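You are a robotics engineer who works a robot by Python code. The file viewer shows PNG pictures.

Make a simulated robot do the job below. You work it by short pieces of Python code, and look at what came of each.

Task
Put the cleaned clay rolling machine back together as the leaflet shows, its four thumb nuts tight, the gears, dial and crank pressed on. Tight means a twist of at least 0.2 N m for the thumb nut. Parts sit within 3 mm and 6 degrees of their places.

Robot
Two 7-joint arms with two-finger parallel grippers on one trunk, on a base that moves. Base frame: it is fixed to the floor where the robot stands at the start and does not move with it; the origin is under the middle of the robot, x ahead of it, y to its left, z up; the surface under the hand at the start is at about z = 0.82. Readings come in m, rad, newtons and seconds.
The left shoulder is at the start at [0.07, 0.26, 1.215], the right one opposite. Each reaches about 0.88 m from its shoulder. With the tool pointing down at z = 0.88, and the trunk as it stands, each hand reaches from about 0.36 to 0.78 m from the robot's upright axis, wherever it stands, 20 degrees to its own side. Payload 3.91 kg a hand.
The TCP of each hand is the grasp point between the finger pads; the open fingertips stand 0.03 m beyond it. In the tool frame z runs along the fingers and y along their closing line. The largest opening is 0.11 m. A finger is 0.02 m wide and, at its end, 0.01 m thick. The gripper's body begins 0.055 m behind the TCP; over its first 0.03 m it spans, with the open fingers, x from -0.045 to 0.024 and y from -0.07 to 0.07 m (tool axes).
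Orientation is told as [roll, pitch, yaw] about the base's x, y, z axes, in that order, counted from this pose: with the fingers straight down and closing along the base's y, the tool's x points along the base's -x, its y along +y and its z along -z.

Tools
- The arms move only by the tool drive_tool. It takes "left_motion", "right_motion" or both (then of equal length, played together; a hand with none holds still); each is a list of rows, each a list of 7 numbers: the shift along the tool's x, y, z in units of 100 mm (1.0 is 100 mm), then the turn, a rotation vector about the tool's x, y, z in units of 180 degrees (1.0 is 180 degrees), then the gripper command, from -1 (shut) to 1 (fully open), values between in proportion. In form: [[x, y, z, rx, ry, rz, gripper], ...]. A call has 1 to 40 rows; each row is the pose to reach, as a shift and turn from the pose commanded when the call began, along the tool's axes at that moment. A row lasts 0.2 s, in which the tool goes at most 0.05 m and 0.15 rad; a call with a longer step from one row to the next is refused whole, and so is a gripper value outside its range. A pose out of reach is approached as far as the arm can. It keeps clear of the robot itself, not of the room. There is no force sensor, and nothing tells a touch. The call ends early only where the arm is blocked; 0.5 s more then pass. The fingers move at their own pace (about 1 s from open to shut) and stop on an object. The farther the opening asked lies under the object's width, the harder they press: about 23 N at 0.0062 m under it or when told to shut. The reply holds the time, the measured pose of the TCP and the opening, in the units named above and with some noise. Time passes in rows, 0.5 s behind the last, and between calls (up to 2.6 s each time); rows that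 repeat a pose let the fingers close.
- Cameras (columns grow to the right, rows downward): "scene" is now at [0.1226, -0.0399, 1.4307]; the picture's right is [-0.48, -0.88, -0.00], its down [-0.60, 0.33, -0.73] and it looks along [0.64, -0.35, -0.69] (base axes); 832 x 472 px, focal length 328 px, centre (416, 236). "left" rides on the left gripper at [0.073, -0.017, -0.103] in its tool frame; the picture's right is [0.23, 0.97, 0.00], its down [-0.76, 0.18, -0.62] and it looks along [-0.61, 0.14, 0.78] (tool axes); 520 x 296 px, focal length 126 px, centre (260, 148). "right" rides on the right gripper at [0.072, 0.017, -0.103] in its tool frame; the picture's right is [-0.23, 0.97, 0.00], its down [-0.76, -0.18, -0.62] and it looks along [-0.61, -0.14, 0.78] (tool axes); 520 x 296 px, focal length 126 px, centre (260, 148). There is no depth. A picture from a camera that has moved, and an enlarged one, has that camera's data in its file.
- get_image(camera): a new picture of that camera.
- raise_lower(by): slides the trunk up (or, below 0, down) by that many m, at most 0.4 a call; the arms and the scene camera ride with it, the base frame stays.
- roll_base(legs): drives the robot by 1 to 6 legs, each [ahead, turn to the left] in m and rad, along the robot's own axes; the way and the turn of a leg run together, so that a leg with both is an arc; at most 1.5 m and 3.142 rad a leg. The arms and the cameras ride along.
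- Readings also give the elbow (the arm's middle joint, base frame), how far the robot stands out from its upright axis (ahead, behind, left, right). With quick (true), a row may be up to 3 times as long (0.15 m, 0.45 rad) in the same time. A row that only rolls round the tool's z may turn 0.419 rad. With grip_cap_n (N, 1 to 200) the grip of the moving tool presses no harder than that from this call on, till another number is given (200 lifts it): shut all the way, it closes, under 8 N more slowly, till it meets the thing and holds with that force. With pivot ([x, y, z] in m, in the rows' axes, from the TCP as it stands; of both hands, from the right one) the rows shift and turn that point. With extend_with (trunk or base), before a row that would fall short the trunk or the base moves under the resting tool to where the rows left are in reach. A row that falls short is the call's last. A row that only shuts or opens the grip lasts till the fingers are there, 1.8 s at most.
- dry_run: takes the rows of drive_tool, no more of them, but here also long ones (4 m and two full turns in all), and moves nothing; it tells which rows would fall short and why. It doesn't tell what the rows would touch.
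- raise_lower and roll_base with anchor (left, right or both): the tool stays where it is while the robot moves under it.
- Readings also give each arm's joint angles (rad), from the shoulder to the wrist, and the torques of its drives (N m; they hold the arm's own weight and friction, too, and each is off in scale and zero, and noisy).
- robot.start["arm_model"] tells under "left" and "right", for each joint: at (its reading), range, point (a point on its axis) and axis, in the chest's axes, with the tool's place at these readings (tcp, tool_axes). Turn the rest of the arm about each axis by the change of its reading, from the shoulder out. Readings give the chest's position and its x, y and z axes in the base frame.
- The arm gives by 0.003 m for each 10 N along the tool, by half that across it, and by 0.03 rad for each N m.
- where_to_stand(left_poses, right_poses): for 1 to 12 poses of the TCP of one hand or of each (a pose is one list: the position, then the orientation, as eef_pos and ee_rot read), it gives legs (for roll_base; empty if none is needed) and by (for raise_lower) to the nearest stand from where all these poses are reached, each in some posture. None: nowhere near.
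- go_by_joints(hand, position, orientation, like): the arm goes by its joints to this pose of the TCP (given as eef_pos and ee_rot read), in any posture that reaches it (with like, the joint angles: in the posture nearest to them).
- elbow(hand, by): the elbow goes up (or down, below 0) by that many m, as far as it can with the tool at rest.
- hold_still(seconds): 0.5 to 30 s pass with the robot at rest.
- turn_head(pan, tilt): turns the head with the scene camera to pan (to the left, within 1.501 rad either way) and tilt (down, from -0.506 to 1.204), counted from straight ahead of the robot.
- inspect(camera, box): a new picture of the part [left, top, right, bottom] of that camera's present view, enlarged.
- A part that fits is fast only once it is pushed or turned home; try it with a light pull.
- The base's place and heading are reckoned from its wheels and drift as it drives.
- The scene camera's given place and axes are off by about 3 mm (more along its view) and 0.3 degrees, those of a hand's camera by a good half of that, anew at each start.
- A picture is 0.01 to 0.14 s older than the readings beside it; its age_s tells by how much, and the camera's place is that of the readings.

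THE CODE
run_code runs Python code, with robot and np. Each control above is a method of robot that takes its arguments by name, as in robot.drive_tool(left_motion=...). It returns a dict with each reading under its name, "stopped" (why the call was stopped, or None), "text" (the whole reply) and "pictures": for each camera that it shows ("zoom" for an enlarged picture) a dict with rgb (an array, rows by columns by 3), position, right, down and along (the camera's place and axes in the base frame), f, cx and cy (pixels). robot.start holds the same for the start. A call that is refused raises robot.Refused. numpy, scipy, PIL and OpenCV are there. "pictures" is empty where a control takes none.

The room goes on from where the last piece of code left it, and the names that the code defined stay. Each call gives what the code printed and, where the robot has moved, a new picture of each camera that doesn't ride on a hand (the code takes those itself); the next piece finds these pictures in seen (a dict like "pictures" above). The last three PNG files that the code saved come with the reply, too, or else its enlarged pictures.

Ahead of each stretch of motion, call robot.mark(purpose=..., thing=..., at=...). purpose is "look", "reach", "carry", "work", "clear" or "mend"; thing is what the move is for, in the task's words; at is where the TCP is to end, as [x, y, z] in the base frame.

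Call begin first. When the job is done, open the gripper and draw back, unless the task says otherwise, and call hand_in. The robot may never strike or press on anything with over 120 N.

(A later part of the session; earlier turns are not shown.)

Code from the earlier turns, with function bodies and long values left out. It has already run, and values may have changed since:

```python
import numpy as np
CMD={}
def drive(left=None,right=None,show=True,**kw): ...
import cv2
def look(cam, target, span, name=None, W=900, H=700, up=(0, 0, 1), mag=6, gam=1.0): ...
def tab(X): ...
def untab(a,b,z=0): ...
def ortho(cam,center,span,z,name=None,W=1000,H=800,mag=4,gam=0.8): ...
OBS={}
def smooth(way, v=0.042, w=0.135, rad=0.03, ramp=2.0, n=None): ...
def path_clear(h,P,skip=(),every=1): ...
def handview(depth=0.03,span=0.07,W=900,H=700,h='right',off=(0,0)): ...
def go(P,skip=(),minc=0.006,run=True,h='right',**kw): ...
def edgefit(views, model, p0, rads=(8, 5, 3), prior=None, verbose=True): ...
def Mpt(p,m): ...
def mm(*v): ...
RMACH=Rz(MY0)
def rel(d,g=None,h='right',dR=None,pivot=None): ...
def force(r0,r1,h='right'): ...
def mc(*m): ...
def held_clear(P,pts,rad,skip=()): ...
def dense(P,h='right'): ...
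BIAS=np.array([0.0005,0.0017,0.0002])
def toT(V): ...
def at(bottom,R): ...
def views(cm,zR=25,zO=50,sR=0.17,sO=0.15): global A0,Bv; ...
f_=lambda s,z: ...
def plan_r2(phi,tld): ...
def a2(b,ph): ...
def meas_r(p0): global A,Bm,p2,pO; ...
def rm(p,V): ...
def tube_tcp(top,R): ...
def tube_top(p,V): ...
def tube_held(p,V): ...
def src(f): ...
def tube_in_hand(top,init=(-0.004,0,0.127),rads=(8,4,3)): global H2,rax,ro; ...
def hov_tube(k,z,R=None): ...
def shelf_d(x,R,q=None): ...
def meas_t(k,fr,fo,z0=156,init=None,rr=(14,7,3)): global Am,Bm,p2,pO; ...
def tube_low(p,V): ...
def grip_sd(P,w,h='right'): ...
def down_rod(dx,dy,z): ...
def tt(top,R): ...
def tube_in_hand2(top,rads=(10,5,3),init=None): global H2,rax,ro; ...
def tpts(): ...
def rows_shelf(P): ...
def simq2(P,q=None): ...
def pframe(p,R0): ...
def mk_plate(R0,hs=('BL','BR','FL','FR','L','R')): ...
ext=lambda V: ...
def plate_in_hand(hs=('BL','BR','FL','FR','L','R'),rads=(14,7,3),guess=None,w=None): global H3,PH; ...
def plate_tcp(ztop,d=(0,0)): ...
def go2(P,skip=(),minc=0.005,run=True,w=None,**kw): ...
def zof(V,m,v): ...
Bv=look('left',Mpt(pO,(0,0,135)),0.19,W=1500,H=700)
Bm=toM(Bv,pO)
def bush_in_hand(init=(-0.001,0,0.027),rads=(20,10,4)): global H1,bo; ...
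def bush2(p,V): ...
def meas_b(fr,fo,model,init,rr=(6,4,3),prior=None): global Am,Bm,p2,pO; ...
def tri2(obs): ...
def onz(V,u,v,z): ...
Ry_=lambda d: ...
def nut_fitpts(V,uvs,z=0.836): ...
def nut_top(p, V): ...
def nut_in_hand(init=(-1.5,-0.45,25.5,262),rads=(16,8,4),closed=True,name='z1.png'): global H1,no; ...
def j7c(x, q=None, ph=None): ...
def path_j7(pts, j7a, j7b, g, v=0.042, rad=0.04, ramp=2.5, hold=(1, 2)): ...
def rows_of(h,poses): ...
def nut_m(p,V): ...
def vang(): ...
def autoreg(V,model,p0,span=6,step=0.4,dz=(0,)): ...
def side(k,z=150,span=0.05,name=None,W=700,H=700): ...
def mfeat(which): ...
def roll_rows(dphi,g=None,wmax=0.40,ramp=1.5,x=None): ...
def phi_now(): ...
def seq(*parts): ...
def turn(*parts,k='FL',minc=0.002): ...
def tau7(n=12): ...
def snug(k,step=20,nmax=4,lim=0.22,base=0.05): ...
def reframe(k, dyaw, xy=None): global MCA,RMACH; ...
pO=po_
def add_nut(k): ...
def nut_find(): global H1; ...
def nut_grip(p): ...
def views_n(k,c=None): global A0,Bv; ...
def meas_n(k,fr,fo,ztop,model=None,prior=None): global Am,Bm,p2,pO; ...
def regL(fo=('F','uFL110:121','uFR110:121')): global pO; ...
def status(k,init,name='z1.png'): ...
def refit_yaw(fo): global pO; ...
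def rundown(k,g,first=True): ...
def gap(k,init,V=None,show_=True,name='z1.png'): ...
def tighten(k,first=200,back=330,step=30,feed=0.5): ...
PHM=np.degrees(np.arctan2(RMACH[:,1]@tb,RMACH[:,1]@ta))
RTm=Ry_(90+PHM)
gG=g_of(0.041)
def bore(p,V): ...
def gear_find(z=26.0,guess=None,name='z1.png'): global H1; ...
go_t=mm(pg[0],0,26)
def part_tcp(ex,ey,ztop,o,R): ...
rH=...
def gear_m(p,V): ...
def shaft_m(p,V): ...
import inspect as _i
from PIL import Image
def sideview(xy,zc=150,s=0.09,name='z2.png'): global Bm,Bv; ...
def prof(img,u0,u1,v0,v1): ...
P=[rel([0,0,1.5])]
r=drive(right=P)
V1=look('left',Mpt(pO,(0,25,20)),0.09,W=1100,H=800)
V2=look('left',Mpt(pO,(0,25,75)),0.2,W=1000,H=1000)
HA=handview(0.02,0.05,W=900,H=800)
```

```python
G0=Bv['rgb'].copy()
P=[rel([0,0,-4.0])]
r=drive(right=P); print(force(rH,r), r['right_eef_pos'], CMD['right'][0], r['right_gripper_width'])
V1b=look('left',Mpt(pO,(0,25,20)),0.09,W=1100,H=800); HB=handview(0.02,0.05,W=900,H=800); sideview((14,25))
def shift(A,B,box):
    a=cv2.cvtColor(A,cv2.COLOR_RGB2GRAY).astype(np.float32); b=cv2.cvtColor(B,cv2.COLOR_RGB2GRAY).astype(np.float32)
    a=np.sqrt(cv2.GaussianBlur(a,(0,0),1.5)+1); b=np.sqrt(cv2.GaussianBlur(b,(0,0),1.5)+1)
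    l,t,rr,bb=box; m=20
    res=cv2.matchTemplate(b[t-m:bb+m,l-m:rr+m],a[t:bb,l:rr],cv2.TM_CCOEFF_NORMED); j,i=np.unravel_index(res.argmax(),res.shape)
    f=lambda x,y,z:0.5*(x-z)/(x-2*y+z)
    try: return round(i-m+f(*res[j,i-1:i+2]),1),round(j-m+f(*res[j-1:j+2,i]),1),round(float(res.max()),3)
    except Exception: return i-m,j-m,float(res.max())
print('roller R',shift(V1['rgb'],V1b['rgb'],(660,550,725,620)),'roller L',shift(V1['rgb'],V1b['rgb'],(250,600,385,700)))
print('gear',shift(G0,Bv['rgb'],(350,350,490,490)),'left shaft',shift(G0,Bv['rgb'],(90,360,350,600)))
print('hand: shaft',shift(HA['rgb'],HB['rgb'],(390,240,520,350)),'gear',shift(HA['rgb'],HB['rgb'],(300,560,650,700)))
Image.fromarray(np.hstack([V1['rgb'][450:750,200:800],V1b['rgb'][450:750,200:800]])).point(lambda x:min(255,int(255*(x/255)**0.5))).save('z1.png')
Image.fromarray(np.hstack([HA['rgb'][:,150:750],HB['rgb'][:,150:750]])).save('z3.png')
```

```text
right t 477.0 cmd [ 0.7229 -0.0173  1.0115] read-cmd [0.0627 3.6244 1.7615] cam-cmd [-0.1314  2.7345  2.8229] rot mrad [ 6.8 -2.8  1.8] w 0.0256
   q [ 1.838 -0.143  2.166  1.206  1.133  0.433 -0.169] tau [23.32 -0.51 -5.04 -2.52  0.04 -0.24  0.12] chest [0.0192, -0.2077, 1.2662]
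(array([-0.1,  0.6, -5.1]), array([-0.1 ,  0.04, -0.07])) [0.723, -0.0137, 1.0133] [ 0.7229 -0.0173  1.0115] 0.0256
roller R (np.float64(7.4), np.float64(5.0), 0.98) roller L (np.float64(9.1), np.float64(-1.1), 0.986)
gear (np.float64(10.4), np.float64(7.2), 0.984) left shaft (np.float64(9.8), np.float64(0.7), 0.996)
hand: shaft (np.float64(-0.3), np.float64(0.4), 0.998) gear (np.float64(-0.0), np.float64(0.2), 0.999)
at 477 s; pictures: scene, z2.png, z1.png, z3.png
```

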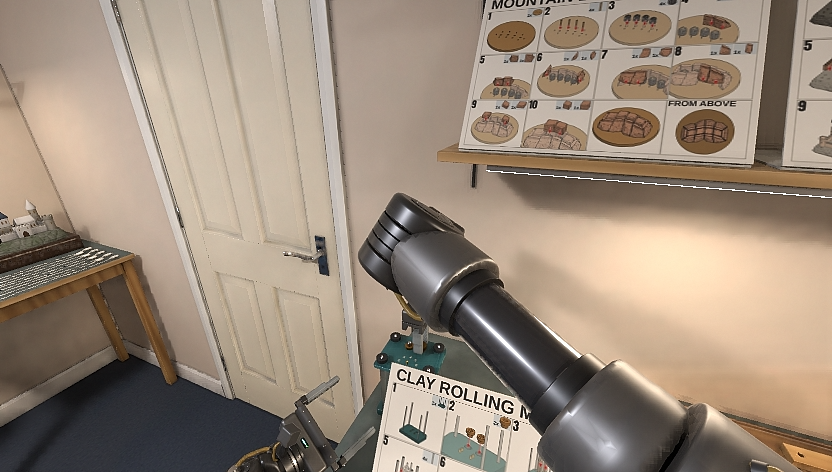

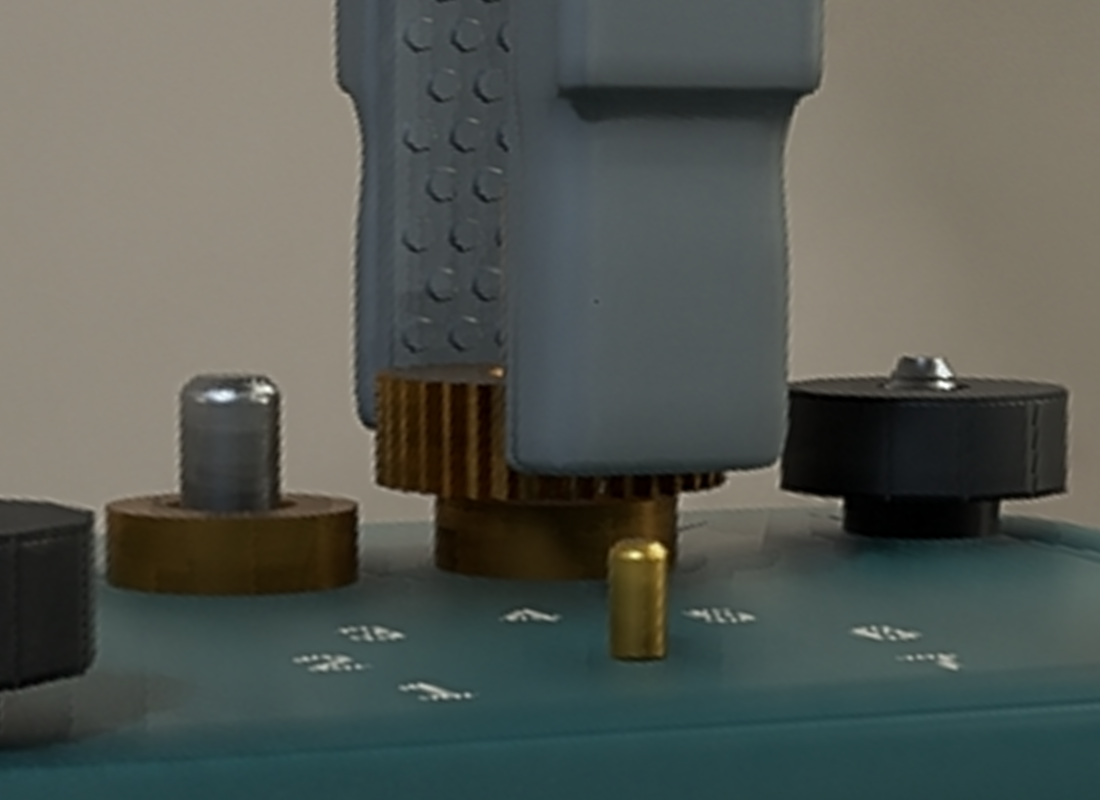

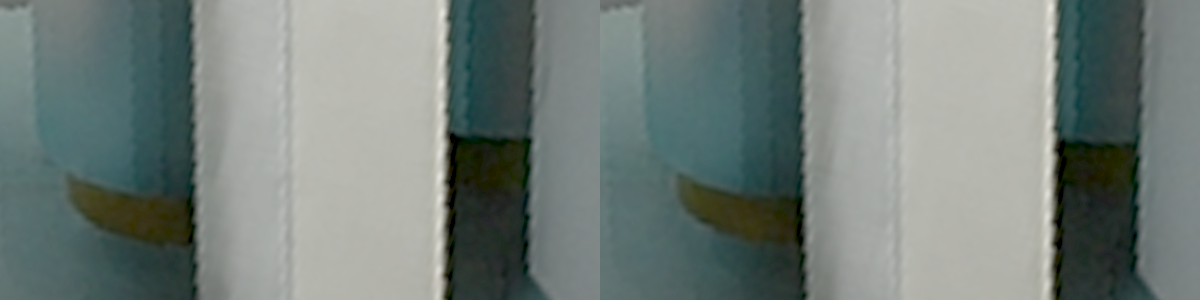

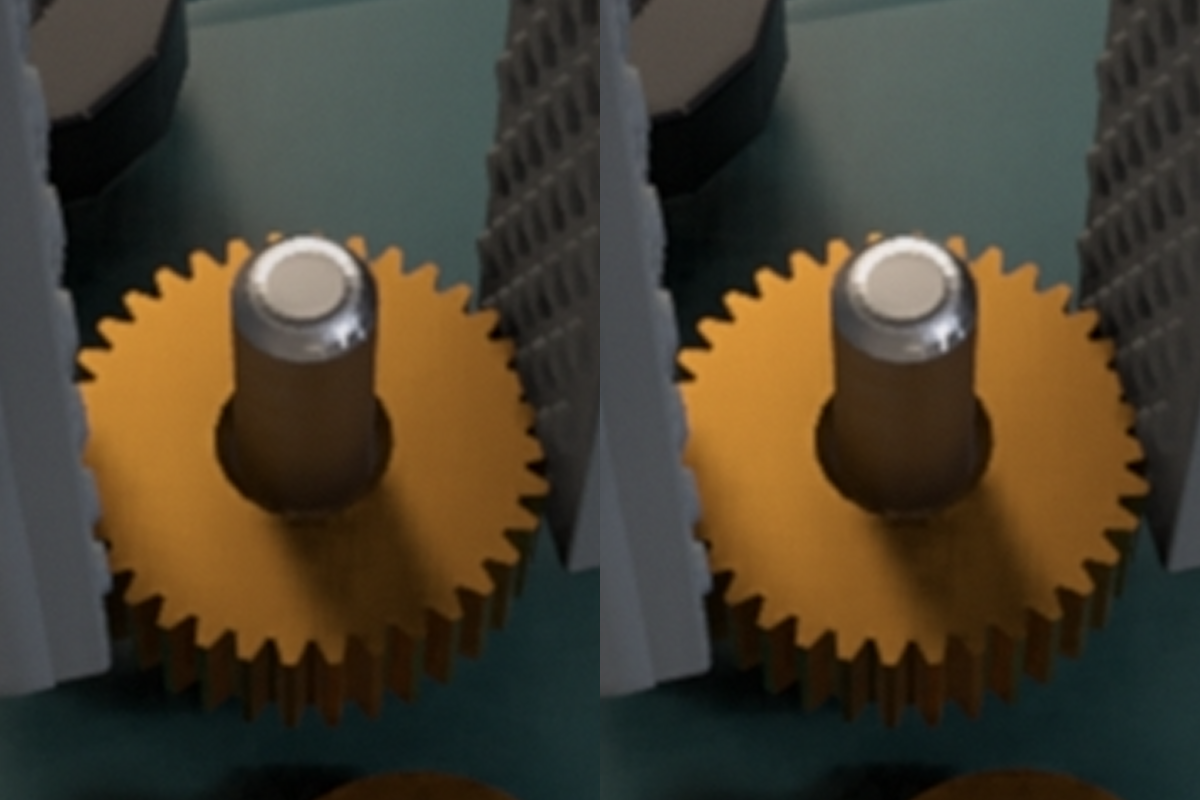

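```python
print(tab(CMD['right'][0]), BIAS, gG, (gG+1)/2*0.11, PHM, list(OBS.keys()) if isinstance(OBS,dict) else OBS)
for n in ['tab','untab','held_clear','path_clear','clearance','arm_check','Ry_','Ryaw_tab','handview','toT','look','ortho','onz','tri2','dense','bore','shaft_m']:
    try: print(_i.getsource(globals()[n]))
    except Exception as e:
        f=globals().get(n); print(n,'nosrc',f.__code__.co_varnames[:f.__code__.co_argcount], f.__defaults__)
for k,v in OBS.items(): print(k,type(v),np.shape(v))
```

```text
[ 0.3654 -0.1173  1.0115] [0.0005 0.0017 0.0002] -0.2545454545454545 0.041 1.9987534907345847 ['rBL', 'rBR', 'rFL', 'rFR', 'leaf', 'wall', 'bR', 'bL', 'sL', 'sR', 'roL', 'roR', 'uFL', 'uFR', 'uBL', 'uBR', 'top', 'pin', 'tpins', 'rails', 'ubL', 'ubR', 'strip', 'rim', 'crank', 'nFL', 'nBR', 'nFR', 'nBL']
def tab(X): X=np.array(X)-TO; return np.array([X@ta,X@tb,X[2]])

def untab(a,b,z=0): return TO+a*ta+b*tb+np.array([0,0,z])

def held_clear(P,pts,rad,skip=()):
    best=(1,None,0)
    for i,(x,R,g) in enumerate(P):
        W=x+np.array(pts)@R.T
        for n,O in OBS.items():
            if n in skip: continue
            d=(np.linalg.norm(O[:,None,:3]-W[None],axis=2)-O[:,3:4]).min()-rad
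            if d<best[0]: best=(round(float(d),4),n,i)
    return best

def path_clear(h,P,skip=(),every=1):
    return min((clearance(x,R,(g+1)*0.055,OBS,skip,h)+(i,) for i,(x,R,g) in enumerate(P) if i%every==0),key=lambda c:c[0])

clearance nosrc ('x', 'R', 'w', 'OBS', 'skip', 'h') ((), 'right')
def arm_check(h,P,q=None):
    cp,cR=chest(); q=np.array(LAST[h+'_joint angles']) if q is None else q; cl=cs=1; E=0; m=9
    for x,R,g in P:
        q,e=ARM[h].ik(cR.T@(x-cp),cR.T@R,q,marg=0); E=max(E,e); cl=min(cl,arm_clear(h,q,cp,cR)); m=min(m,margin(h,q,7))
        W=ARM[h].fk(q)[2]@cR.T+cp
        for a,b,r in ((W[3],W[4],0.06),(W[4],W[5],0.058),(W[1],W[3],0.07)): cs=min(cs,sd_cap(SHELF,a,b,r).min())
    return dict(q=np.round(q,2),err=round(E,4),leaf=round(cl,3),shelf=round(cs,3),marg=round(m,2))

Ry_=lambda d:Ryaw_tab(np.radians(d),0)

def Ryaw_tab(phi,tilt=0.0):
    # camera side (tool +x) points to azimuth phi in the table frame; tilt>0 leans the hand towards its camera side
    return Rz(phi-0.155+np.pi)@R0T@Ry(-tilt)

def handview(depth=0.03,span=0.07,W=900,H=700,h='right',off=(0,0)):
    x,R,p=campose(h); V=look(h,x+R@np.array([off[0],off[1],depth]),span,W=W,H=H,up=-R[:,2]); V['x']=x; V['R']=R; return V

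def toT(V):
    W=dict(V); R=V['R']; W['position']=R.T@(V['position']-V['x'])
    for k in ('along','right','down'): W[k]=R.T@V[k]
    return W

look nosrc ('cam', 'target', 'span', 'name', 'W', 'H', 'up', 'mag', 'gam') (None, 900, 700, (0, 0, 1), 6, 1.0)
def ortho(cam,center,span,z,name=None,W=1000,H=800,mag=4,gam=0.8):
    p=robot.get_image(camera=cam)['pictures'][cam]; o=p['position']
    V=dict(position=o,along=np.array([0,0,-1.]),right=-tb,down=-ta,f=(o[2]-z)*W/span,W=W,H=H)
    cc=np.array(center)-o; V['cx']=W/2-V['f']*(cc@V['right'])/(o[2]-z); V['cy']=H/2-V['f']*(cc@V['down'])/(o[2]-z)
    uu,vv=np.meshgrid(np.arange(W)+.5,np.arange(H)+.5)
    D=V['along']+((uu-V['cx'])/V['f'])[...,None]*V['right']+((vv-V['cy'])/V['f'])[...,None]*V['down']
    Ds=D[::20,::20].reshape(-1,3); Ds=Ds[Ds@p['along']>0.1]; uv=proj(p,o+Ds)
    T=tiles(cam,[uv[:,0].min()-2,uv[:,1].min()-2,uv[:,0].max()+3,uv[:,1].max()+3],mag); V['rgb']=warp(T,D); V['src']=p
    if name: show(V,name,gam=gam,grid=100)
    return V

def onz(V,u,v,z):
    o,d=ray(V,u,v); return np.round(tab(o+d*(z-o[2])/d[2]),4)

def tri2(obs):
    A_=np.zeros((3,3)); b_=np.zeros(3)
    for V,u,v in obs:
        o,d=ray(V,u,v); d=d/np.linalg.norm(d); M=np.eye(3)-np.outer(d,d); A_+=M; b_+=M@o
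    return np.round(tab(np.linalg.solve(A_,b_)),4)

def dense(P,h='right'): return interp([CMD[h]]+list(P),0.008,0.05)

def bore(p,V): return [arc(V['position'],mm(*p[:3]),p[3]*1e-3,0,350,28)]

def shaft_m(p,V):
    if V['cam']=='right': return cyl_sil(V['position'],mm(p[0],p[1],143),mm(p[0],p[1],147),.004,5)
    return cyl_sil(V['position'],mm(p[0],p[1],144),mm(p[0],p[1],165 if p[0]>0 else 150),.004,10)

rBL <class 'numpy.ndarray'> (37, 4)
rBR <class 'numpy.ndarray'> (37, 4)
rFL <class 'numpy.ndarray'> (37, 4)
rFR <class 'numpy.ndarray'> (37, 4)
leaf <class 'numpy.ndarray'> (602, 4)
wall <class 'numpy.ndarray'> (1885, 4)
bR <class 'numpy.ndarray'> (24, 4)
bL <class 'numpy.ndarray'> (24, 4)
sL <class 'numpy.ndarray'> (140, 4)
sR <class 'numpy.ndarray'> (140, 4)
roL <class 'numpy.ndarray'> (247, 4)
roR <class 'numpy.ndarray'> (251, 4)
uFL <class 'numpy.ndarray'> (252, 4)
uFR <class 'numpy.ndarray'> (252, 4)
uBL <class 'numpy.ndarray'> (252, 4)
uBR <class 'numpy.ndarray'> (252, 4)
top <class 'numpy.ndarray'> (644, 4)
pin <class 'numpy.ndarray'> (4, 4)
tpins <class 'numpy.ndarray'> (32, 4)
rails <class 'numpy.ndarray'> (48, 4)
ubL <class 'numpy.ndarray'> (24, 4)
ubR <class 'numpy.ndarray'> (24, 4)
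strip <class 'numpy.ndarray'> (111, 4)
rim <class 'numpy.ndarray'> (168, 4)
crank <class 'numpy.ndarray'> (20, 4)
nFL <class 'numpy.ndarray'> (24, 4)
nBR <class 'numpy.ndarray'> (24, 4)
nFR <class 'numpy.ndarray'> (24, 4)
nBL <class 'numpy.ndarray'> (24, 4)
at 477 s; pictures: none, as the robot has not moved
```

```python
def ring(ex,ey,z,r,rad=0.003,n=16):
    return np.array([[*mc(ex+(r-rad*1e3)*np.cos(t),ey+(r-rad*1e3)*np.sin(t),z),rad] for t in np.linspace(0,2*np.pi,n,endpoint=False)])
OBS['gR']=np.vstack([ring(14,25,145.5,14.2),ring(14,25,149,14.2)])
x0=CMD['right'][0].copy(); R0=CMD['right'][1]
robot.mark(purpose='clear',thing='brass gear',at=list(x0+[0,0,0.04]))
r=drive(right=[(x0,R0,gG)])
tW=untab(0.3835,-0.9333,0.8594)-BIAS*[1,1,0]
R90=Ry_(90)
way=[(x0+[0,0,0.045],R0,gG),(untab(0.36,-0.45,1.05),R90,gG),(untab(0.37,-0.80,0.99),R90,gG),(tW+[0,0,0.07],R90,gG),(tW,R90,gG)]
P=smooth(way,rad=0.03)
go(P,skip=('gR','roR','ubR'),run=False)
print([np.round(tab(p[0]),3).tolist() for p in P])
```

```text
right t 477.9 cmd [ 0.7229 -0.0173  1.0115] read-cmd [-1.2373  2.9244 -0.2385] cam-cmd [-0.8556  2.2289  0.0266] rot mrad [ 6.5 -3.5  4.7] w 0.0404
   q [ 1.834 -0.143  2.166  1.208  1.131  0.431 -0.171] tau [25.44 -1.72 -6.07 -2.1   0.14 -0.19  0.05] chest [0.0196, -0.2075, 1.2661]
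24 rows (0.0119, 'rails', 'tip', 23) {'q': array([ 2.18,  1.62,  1.93,  0.76,  0.77,  0.62, -1.7 ]), 'err': np.float64(0.0), 'leaf': np.float64(0.146), 'shelf': np.float64(0.026), 'marg': np.float64(0.23)} every row is in reach
NOT RUN
[[0.365, -0.128, 1.056], [0.365, -0.158, 1.056], [0.364, -0.199, 1.055], [0.363, -0.24, 1.054], [0.363, -0.281, 1.053], [0.362, -0.322, 1.053], [0.361, -0.363, 1.052], [0.361, -0.404, 1.051], [0.36, -0.444, 1.049], [0.361, -0.485, 1.044], [0.362, -0.525, 1.037], [0.363, -0.565, 1.03], [0.364, -0.606, 1.023], [0.366, -0.646, 1.016], [0.367, -0.686, 1.009], [0.368, -0.727, 1.003], [0.369, -0.767, 0.996], [0.371, -0.807, 0.986], [0.374, -0.844, 0.97], [0.378, -0.881, 0.954], [0.382, -0.918, 0.936], [0.383, -0.935, 0.9], [0.383, -0.935, 0.87], [0.383, -0.935, 0.859]]
at 478 s; pictures: scene
```

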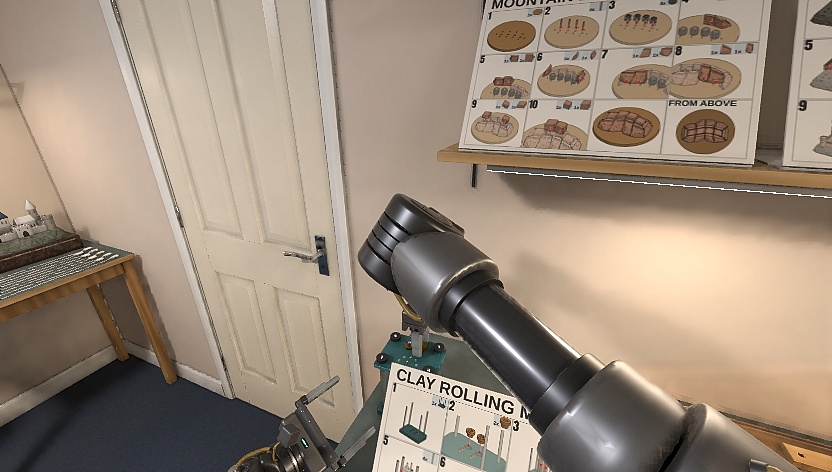

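```python
way=[CMD['right'],(x0+[0,0,0.052],R0,gG),(untab(0.355,-0.45,1.045),R90,gG),(untab(0.37,-0.80,0.99),R90,gG),(tW+[0,0,0.075],R90,gG),(tW,R90,gG)]
P=smooth(way,rad=0.02)
print([np.round(tab(p[0]),3).tolist() for p in P[:5]], path_clear('right',dense(P)[2:]))
robot.mark(purpose='reach',thing='white gear',at=list(tW))
r=go(P,skip=('gR','ubR'))
if r: pg=gear_find(); print(pg)
```

```text
[[0.365, -0.117, 1.022], [0.365, -0.119, 1.053], [0.364, -0.156, 1.061], [0.363, -0.197, 1.059], [0.362, -0.238, 1.057]] (0.0119, 'rails', 'tip', 132)
25 rows (0.0119, 'rails', 'tip', 24) {'q': array([ 2.19,  1.62,  1.91,  0.76,  0.78,  0.61, -1.69]), 'err': np.float64(0.0), 'leaf': np.float64(0.144), 'shelf': np.float64(0.027), 'marg': np.float64(0.23)} every row is in reach
right t 483.4 cmd [ 0.6143 -0.828   0.8594] read-cmd [0.9805 1.7159 0.    ] cam-cmd [ 2.2519  1.9552 -0.6823] rot mrad [ 2.9 -3.1 -2. ] w 0.0404
   q [ 2.21   1.618  1.895  0.754  0.778  0.616 -1.689] tau [ -4.49 -16.46  -3.27  -3.65   0.09  -0.16   0.04] chest [0.0202, -0.2076, 1.2657]
fit [-2.62 -0.41 26.    5.2 ] n 23 med px 0.27 in 1.0
[-2.6151 -0.4064 26.      5.195 ]
at 483 s; pictures: scene, z1.png
```

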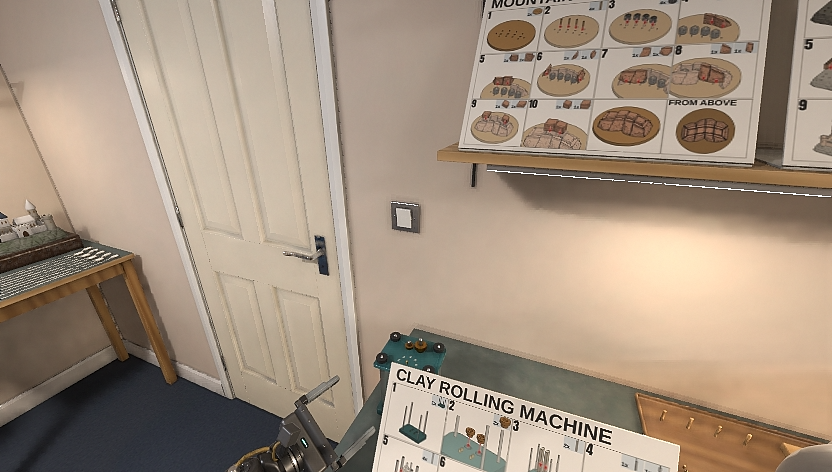

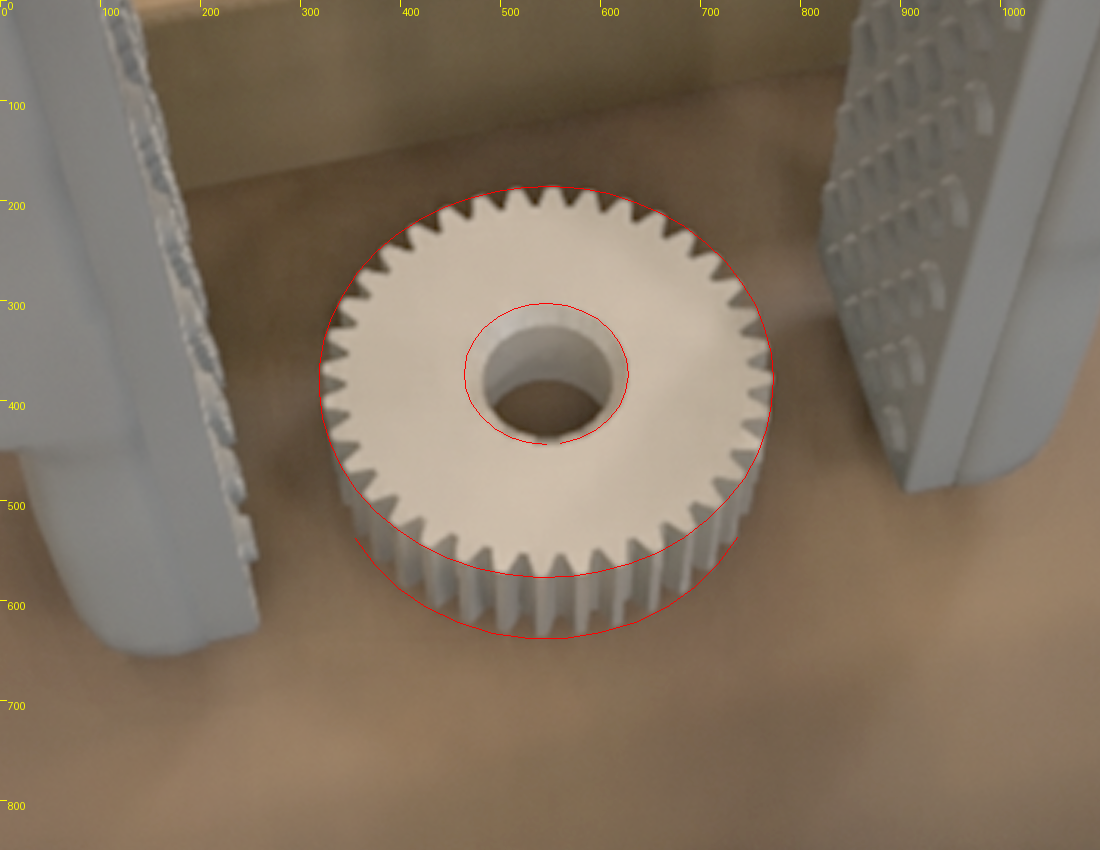

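```python
DV2=look('right',untab(0.463,-0.922,0.835),0.10,W=1100,H=900,name='z1.png')
CK2=look('right',untab(0.20,-0.845,0.85),0.15,W=1100,H=800,name='z2.png')
OD=ortho('right',untab(0.463,-0.922,0.824),0.25,0.824,name='z3.png')
print(tab(DV2['position']))
```

```text
[ 0.4021 -0.8612  0.962 ]
at 483 s; pictures: z1.png, z2.png, z3.png
```

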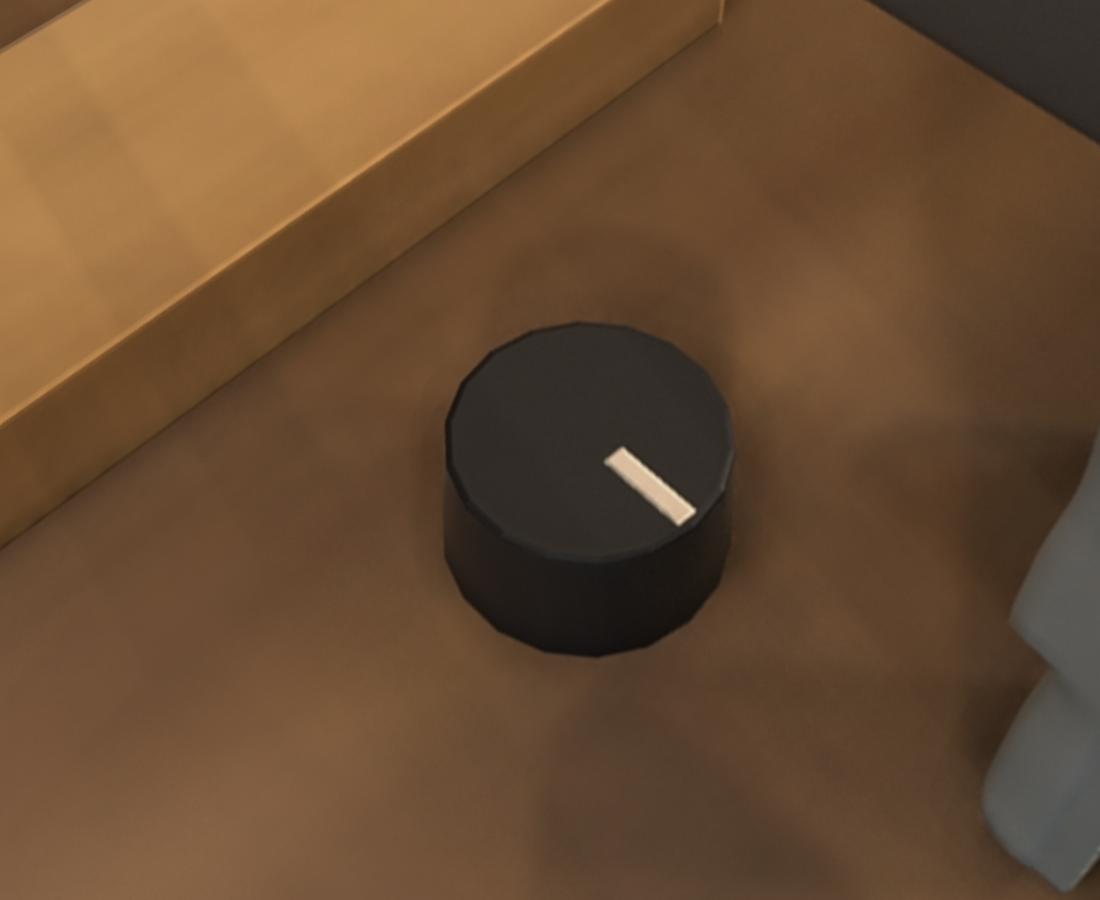

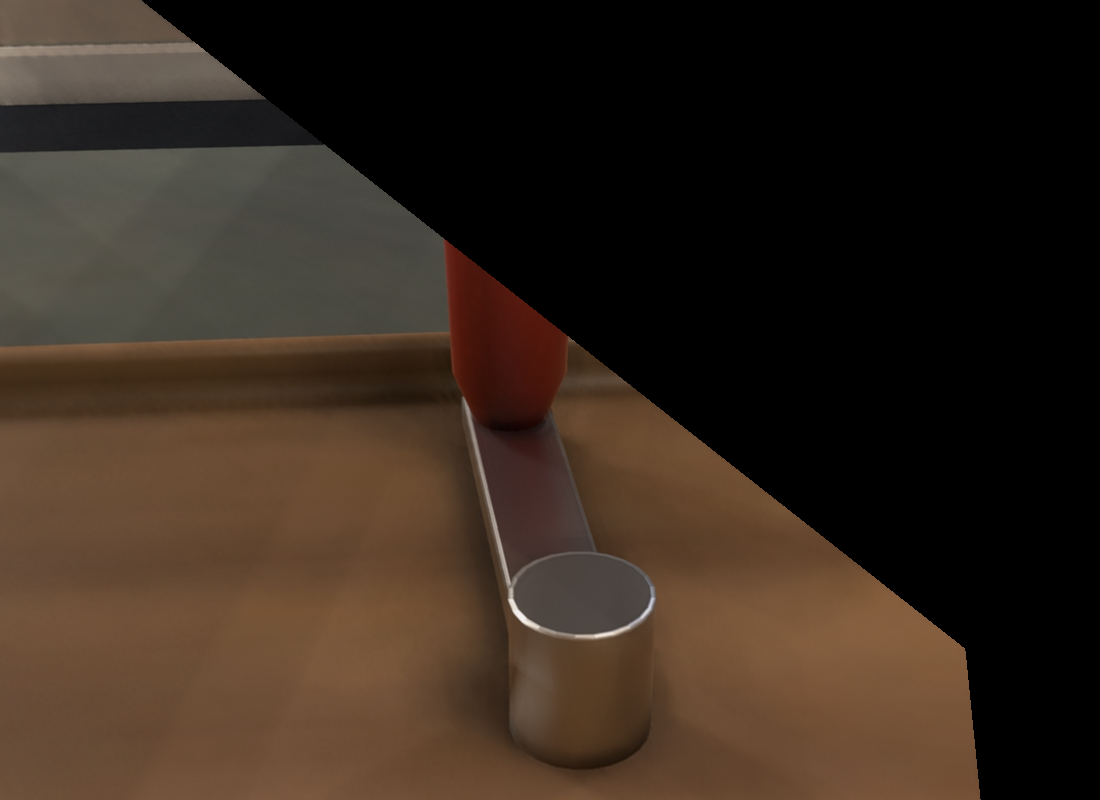

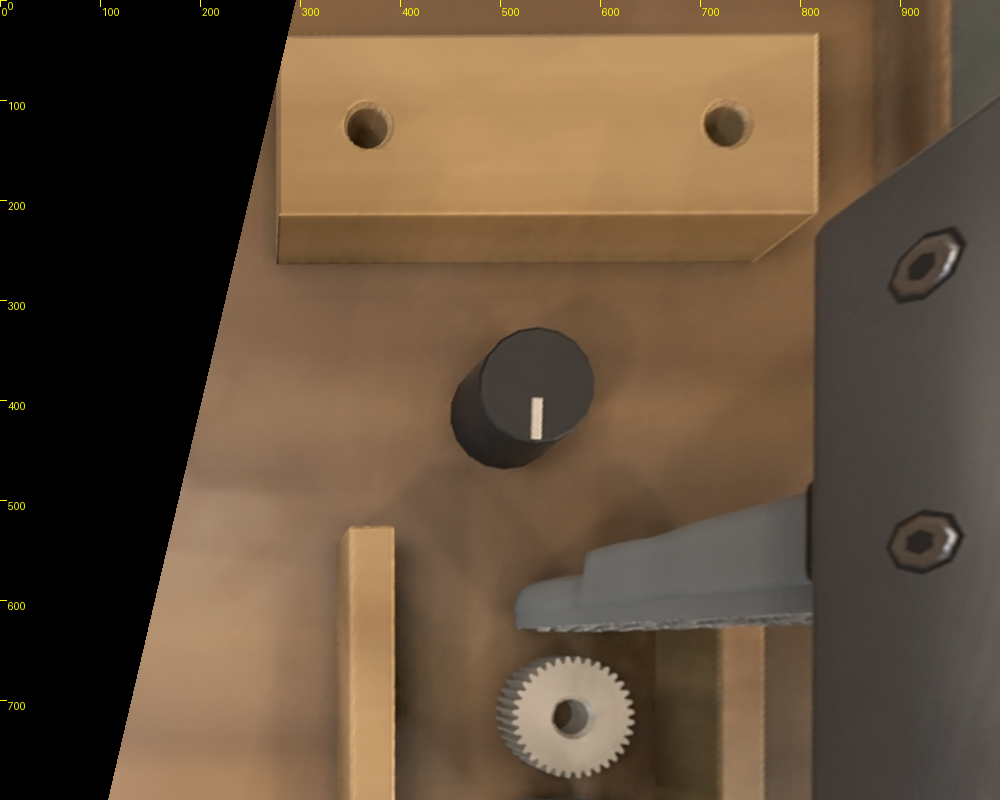

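```python
x,R,g=CMD['right']; x1=x+R@mm(pg[0]+1.6,pg[1]+0.5,0)
r=drive(right=[(x1,R,gG),(x1,R,-1.0)])
pg=gear_find(); print(pg, go_t)
```

```text
right t 484.0 cmd [ 0.6143 -0.829   0.8594] read-cmd [ 2.4447  1.7333 -0.7   ] cam-cmd [ 3.5532  2.2251 -0.239 ] rot mrad [ 4.2 -1.8 -2.4] w 0.0254
   q [ 2.213  1.623  1.897  0.744  0.777  0.625 -1.688] tau [ -3.9  -16.9   -2.8   -3.6    0.14  -0.15   0.05] chest [0.0202, -0.2076, 1.2657]
fit [-1.64 -0.36 26.    5.2 ] n 25 med px 0.31 in 1.0
[-1.6399 -0.362  26.      5.1982] [-0.0009  0.      0.026 ]
at 484 s; pictures: scene, z1.png
```

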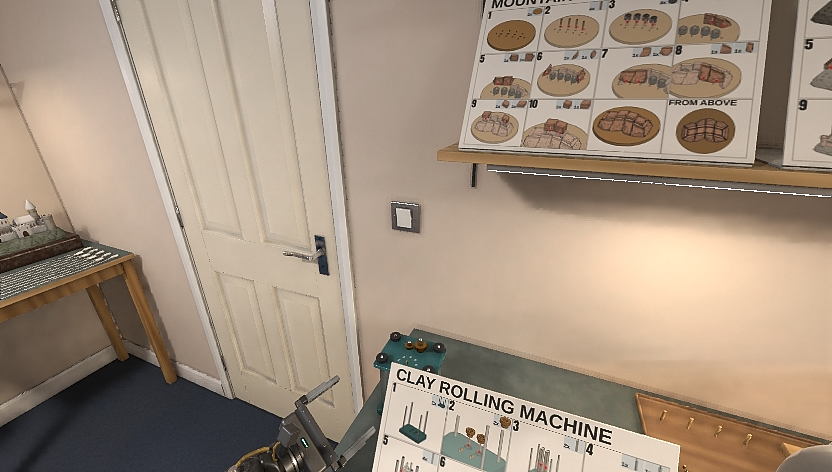

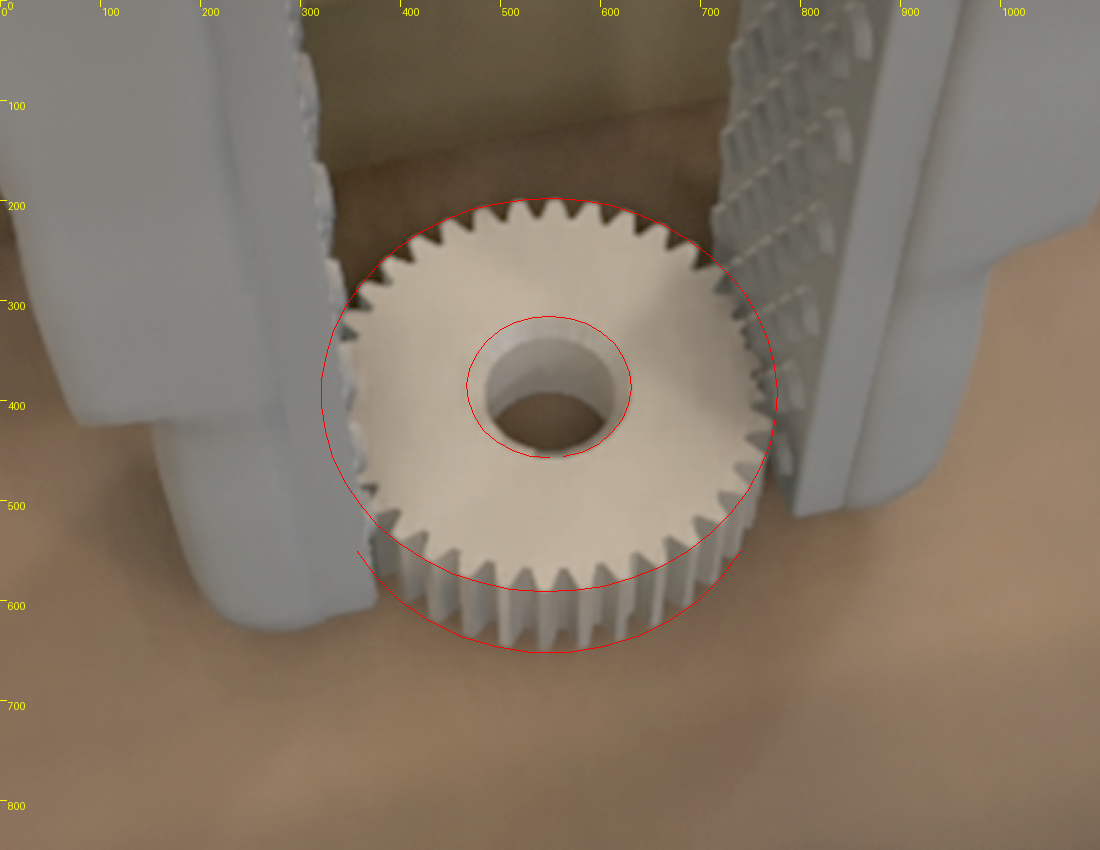

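```python
go_t=mm(pg[0],0,26)
xh=part_tcp(-14,25,165.8,go_t,RTm)+RMACH@mm(-0.6,0.3,0)
x,R,g=CMD['right']
way=[CMD['right'],(x+[0,0,0.075],R,-1.),(untab(0.37,-0.80,0.99),R,-1.),(untab(0.355,-0.45,1.045),RTm,-1.),(xh+[0,0,0.036],RTm,-1.),(xh,RTm,-1.)]
P=smooth(way,rad=0.015)
print([np.round(tab(p[0]),3).tolist() for p in P[-6:]])
GP=[go_t+mm(14.2*np.cos(t),14.2*np.sin(t),9) for t in np.linspace(0,6.28,16)]
print(held_clear(dense(P)[10:],GP,0.0,skip=('roL',)))
robot.mark(purpose='carry',thing='white gear',at=list(xh))
r=go2(P,skip=('ubL',),minc=0.004)
```

```text
[[0.361, -0.226, 1.057], [0.362, -0.184, 1.059], [0.363, -0.143, 1.061], [0.364, -0.101, 1.063], [0.364, -0.089, 1.038], [0.364, -0.089, 1.028]]
(0.0049, 'gR', 126)
25 rows (0.0109, 'rails', 'tip', 0) {'q': array([ 1.79, -0.14,  2.06,  1.02,  1.29,  0.43,  0.03]), 'err': np.float64(0.0), 'leaf': np.float64(0.14), 'shelf': np.float64(0.023), 'marg': np.float64(0.11)} every row is in reach
right t 489.6 cmd [0.7263 0.0112 1.0278] read-cmd [0.121  2.5027 0.6615] cam-cmd [-0.0341  3.2245  1.3001] rot mrad [ 2.7 -6.8  0.6] w 0.0254
   q [ 1.861 -0.12   2.238  1.091  1.117  0.536 -0.084] tau [25.76 -0.43 -5.44 -2.58  0.17 -0.21  0.03] chest [0.0198, -0.2073, 1.2655]
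at 490 s; pictures: scene
```

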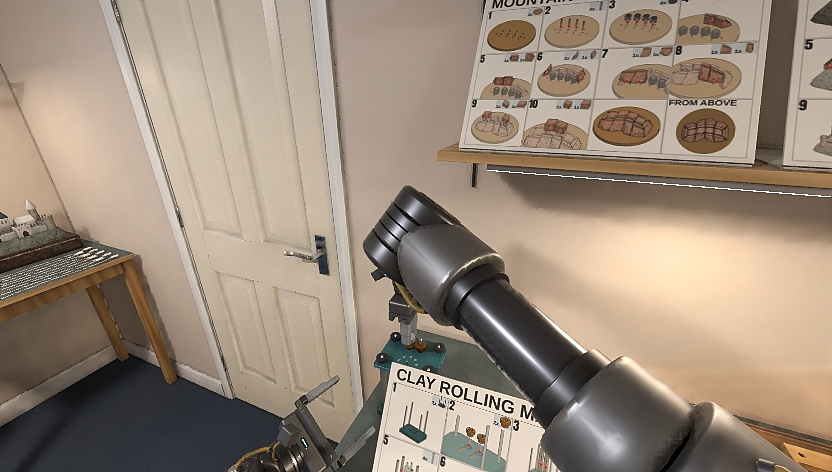

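```python
rH=r
regL(); views((-14,25),zR=145,zO=150,sR=0.17,sO=0.13)
p=meas_n((-14,25),['UL','P','TBL','TFL'],['P'],165.8,model=gear_m); print('gear',p)
ps=edgefit([Am,Bm],shaft_m,[-14,25,150,0],rads=(10,5,3),prior=[2,2,.01,.01]); print('shaft',ps)
```

```text
fit [ -0.91   0.36  -2.33 -26.47   2.95   0.32] n 78 med px 0.41 in 1.0
fit [  2.39  -0.75  -3.72 -28.73  -0.9    2.4 ] n 56 med px 0.64 in 1.0
fit [ -0.99   0.1   -2.31 -26.47   2.95   0.32] n 15 med px 0.48 in 1.0
fit [  -14.09    25.03   166.97 -2879.79] n 43 med px 0.46 in 1.0
gear [  -14.088     25.0338   166.9664 -2879.7933]
fit [-13.57  25.14 150.     0.  ] n 20 med px 0.46 in 1.0
shaft [-13.5741  25.1443 150.       0.    ]
at 490 s; pictures: z1.png
```

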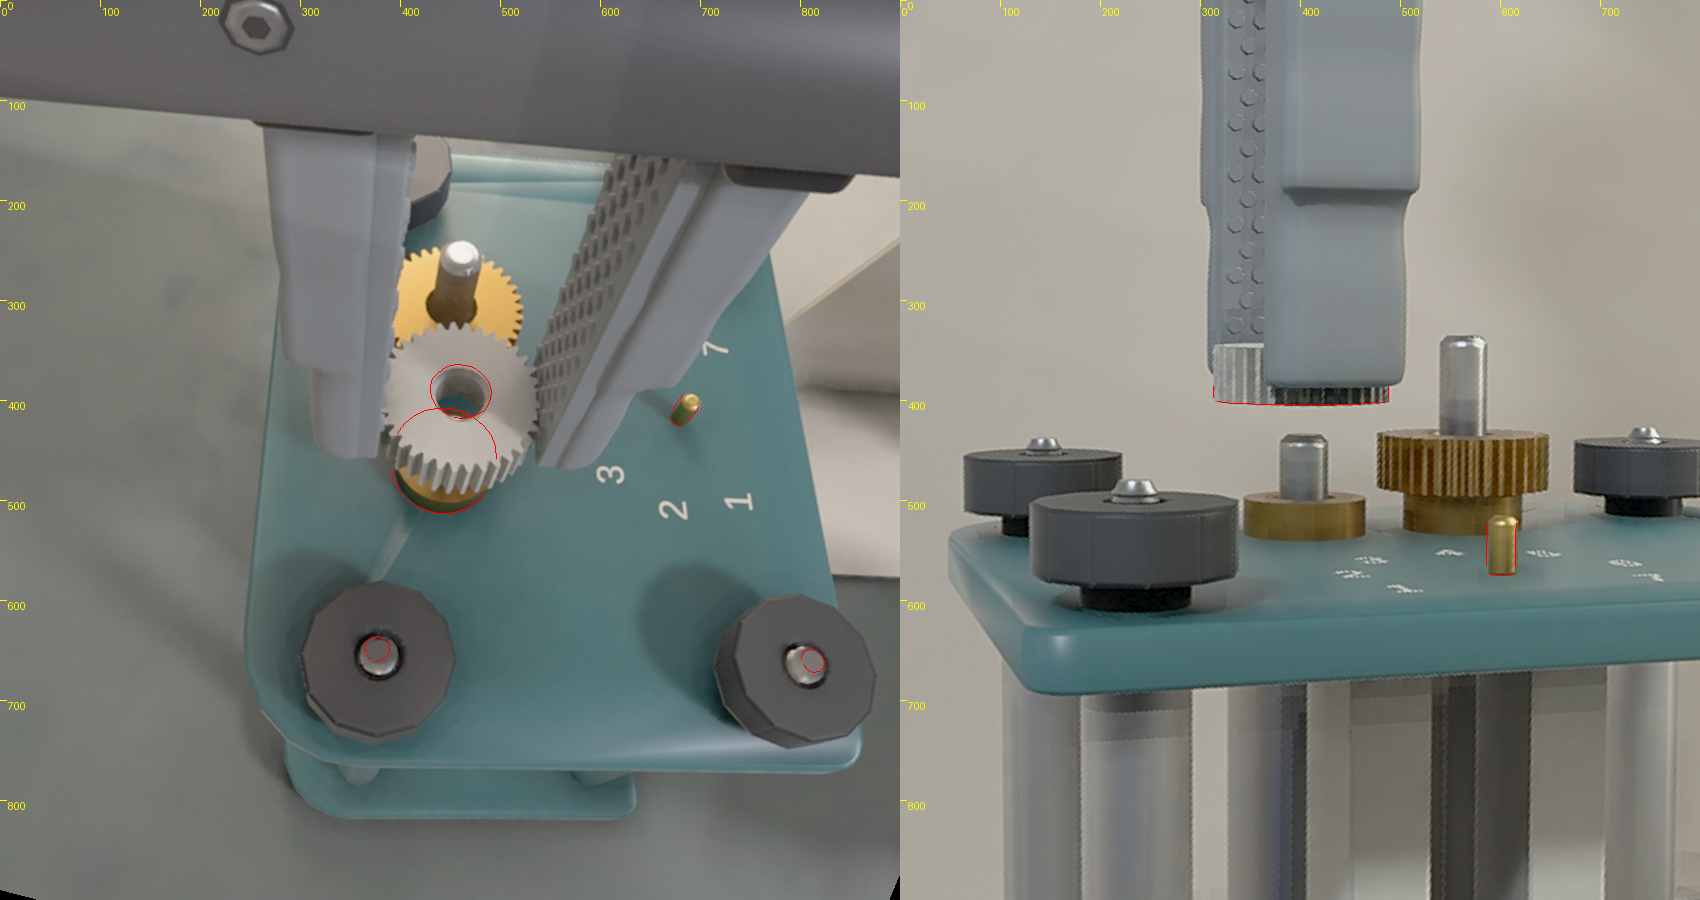

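```python
robot.mark(purpose='work',thing='white gear',at=list(rel([0.4,0,-19.8])[0]))
P=[rel([0.4,0,z]) for z in (-2.5,-6,-9.5,-13,-15.5)]
r=drive(right=P); f=force(rH,r); print(f, r['right_eef_pos'], CMD['right'][0], r['right_gripper_width'])
if f[0][2]>-7:
    r=drive(right=[rel([0,0,z]) for z in (-2.2,-4.5)]); print(force(rH,r), r['right_eef_pos'], CMD['right'][0], r['right_gripper_width'])
sideview((-14,25)); G0=Bv['rgb'].copy()
V1=look('left',Mpt(pO,(0,25,20)),0.09,W=1100,H=800); HA=handview(0.02,0.05,W=900,H=800); Image.fromarray(HA['rgb']).save('z3.png')
```

```text
right t 491.0 cmd [0.7262 0.0108 1.0123] read-cmd [0.9689 2.7998 1.9615] cam-cmd [0.1062 1.9409 1.2984] rot mrad [ 4.4 -6.2  2.9] w 0.0254
   q [ 1.834 -0.119  2.239  1.086  1.105  0.517 -0.087] tau [23.57 -0.19 -4.58 -2.66 -0.07 -0.01  0.11] chest [0.0184, -0.2057, 1.2651]
(array([-0.1,  0.6, -3.8]), array([ 0.03, -0.13, -0.07])) [0.7272, 0.0136, 1.0143] [0.7262 0.0108 1.0123] 0.0254
right t 491.7 cmd [0.7262 0.0108 1.0078] read-cmd [0.3689 4.5998 5.7615] cam-cmd [-1.0451  4.2237  5.765 ] rot mrad [ 5.6 -8.5  0.2] w 0.0254
   q [ 1.831 -0.117  2.241  1.079  1.103  0.517 -0.084] tau [19.89 -0.45 -3.28 -1.41 -0.03 -0.2   0.06] chest [0.0171, -0.2072, 1.2653]
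(array([ -0.8,   0.5, -10.6]), array([ 0.04, -0.09, -0.03])) [0.7266, 0.0154, 1.0136] [0.7262 0.0108 1.0078] 0.0254
at 492 s; pictures: scene, z2.png, z3.png
```

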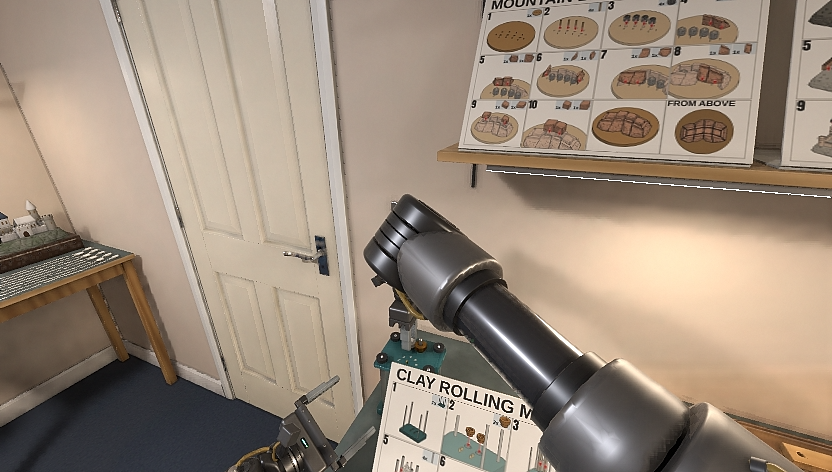

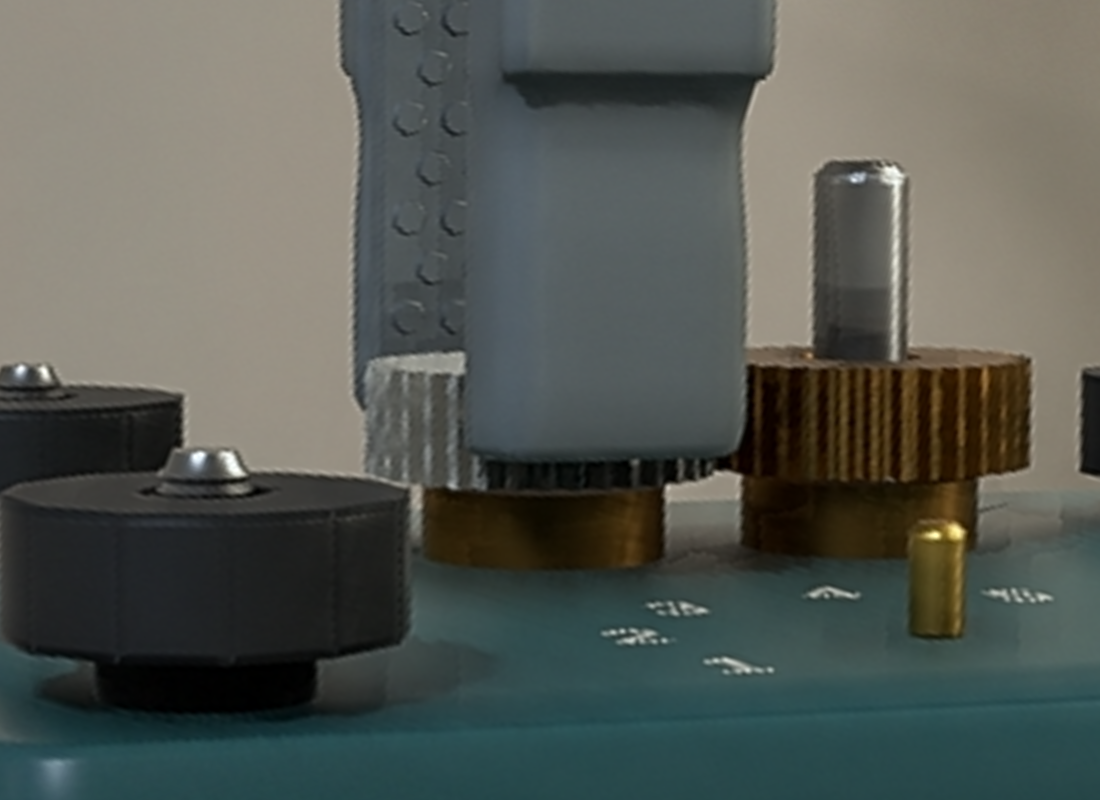

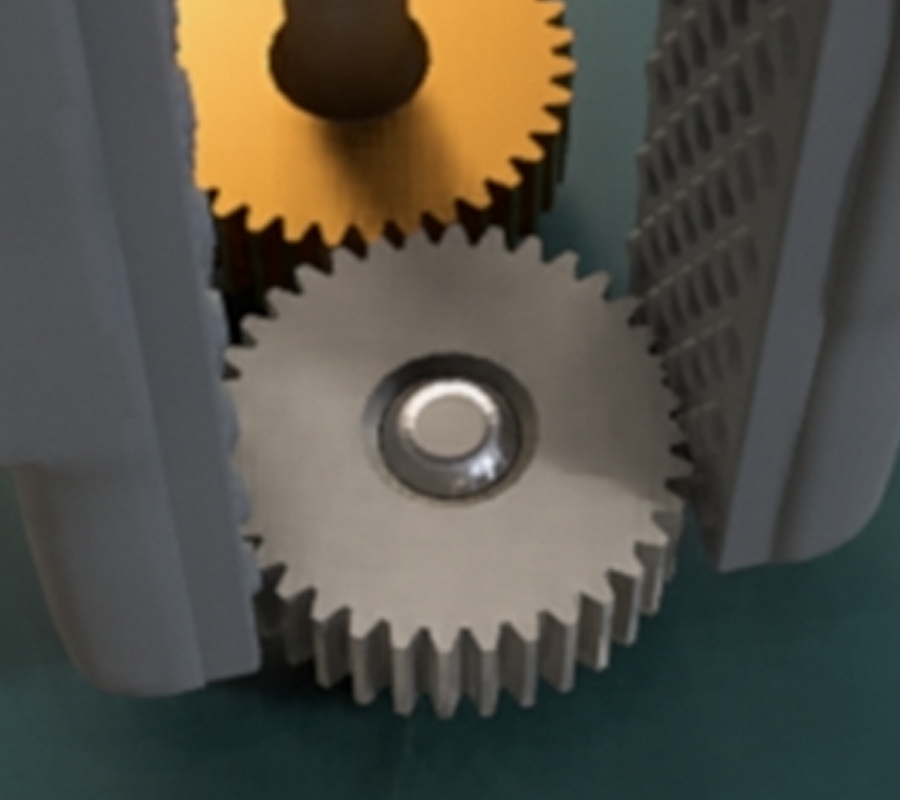

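```python
r=drive(right=[rel([0,0,z]) for z in (-1.2,-1.2,4,9.0)]); print(force(rH,r), r['right_eef_pos'], CMD['right'][0], r['right_gripper_width'])
V1b=look('left',Mpt(pO,(0,25,20)),0.09,W=1100,H=800); HB=handview(0.02,0.05,W=900,H=800); sideview((-14,25))
print('roller R',shift(V1['rgb'],V1b['rgb'],(660,550,725,620)),'roller L',shift(V1['rgb'],V1b['rgb'],(250,600,385,700)))
print('gear',shift(G0,Bv['rgb'],(350,340,460,470)),'nut',shift(G0,Bv['rgb'],(50,500,350,700)))
print('hand: shaft',shift(HA['rgb'],HB['rgb'],(395,370,510,490)),'gear',shift(HA['rgb'],HB['rgb'],(300,560,650,700)))
Image.fromarray(np.hstack([V1['rgb'][450:750,200:800],V1b['rgb'][450:750,200:800]])).point(lambda x:min(255,int(255*(x/255)**0.5))).save('z1.png')
Image.fromarray(np.hstack([HA['rgb'][:,150:750],HB['rgb'][:,150:750]])).save('z3.png')
```

```text
right t 493.0 cmd [0.7262 0.0108 1.0168] read-cmd [-1.0311  2.4998 -2.2385] cam-cmd [-0.3577  2.1475 -1.057 ] rot mrad [ 2.3 -6.3  1.8] w 0.0254
   q [ 1.838 -0.122  2.236  1.089  1.108  0.517 -0.086] tau [27.18 -0.64 -5.62 -3.56  0.11 -0.1   0.09] chest [0.0196, -0.2056, 1.2645]
(array([-0.3, -0. ,  2.6]), array([ 0.02, -0.1 , -0.05])) [0.7252, 0.0133, 1.0146] [0.7262 0.0108 1.0168] 0.0254
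roller R (np.float64(-15.8), np.float64(14.3), 0.96) roller L (np.float64(-16.3), np.float64(1.8), 0.948)
gear (np.float64(-18.1), np.float64(-2.1), 0.907) nut (np.float64(-14.7), np.float64(13.9), 0.994)
hand: shaft (np.float64(0.0), np.float64(-0.4), 0.998) gear (np.float64(-0.1), np.float64(-0.3), 0.995)
at 493 s; pictures: scene, z2.png, z1.png, z3.png
```

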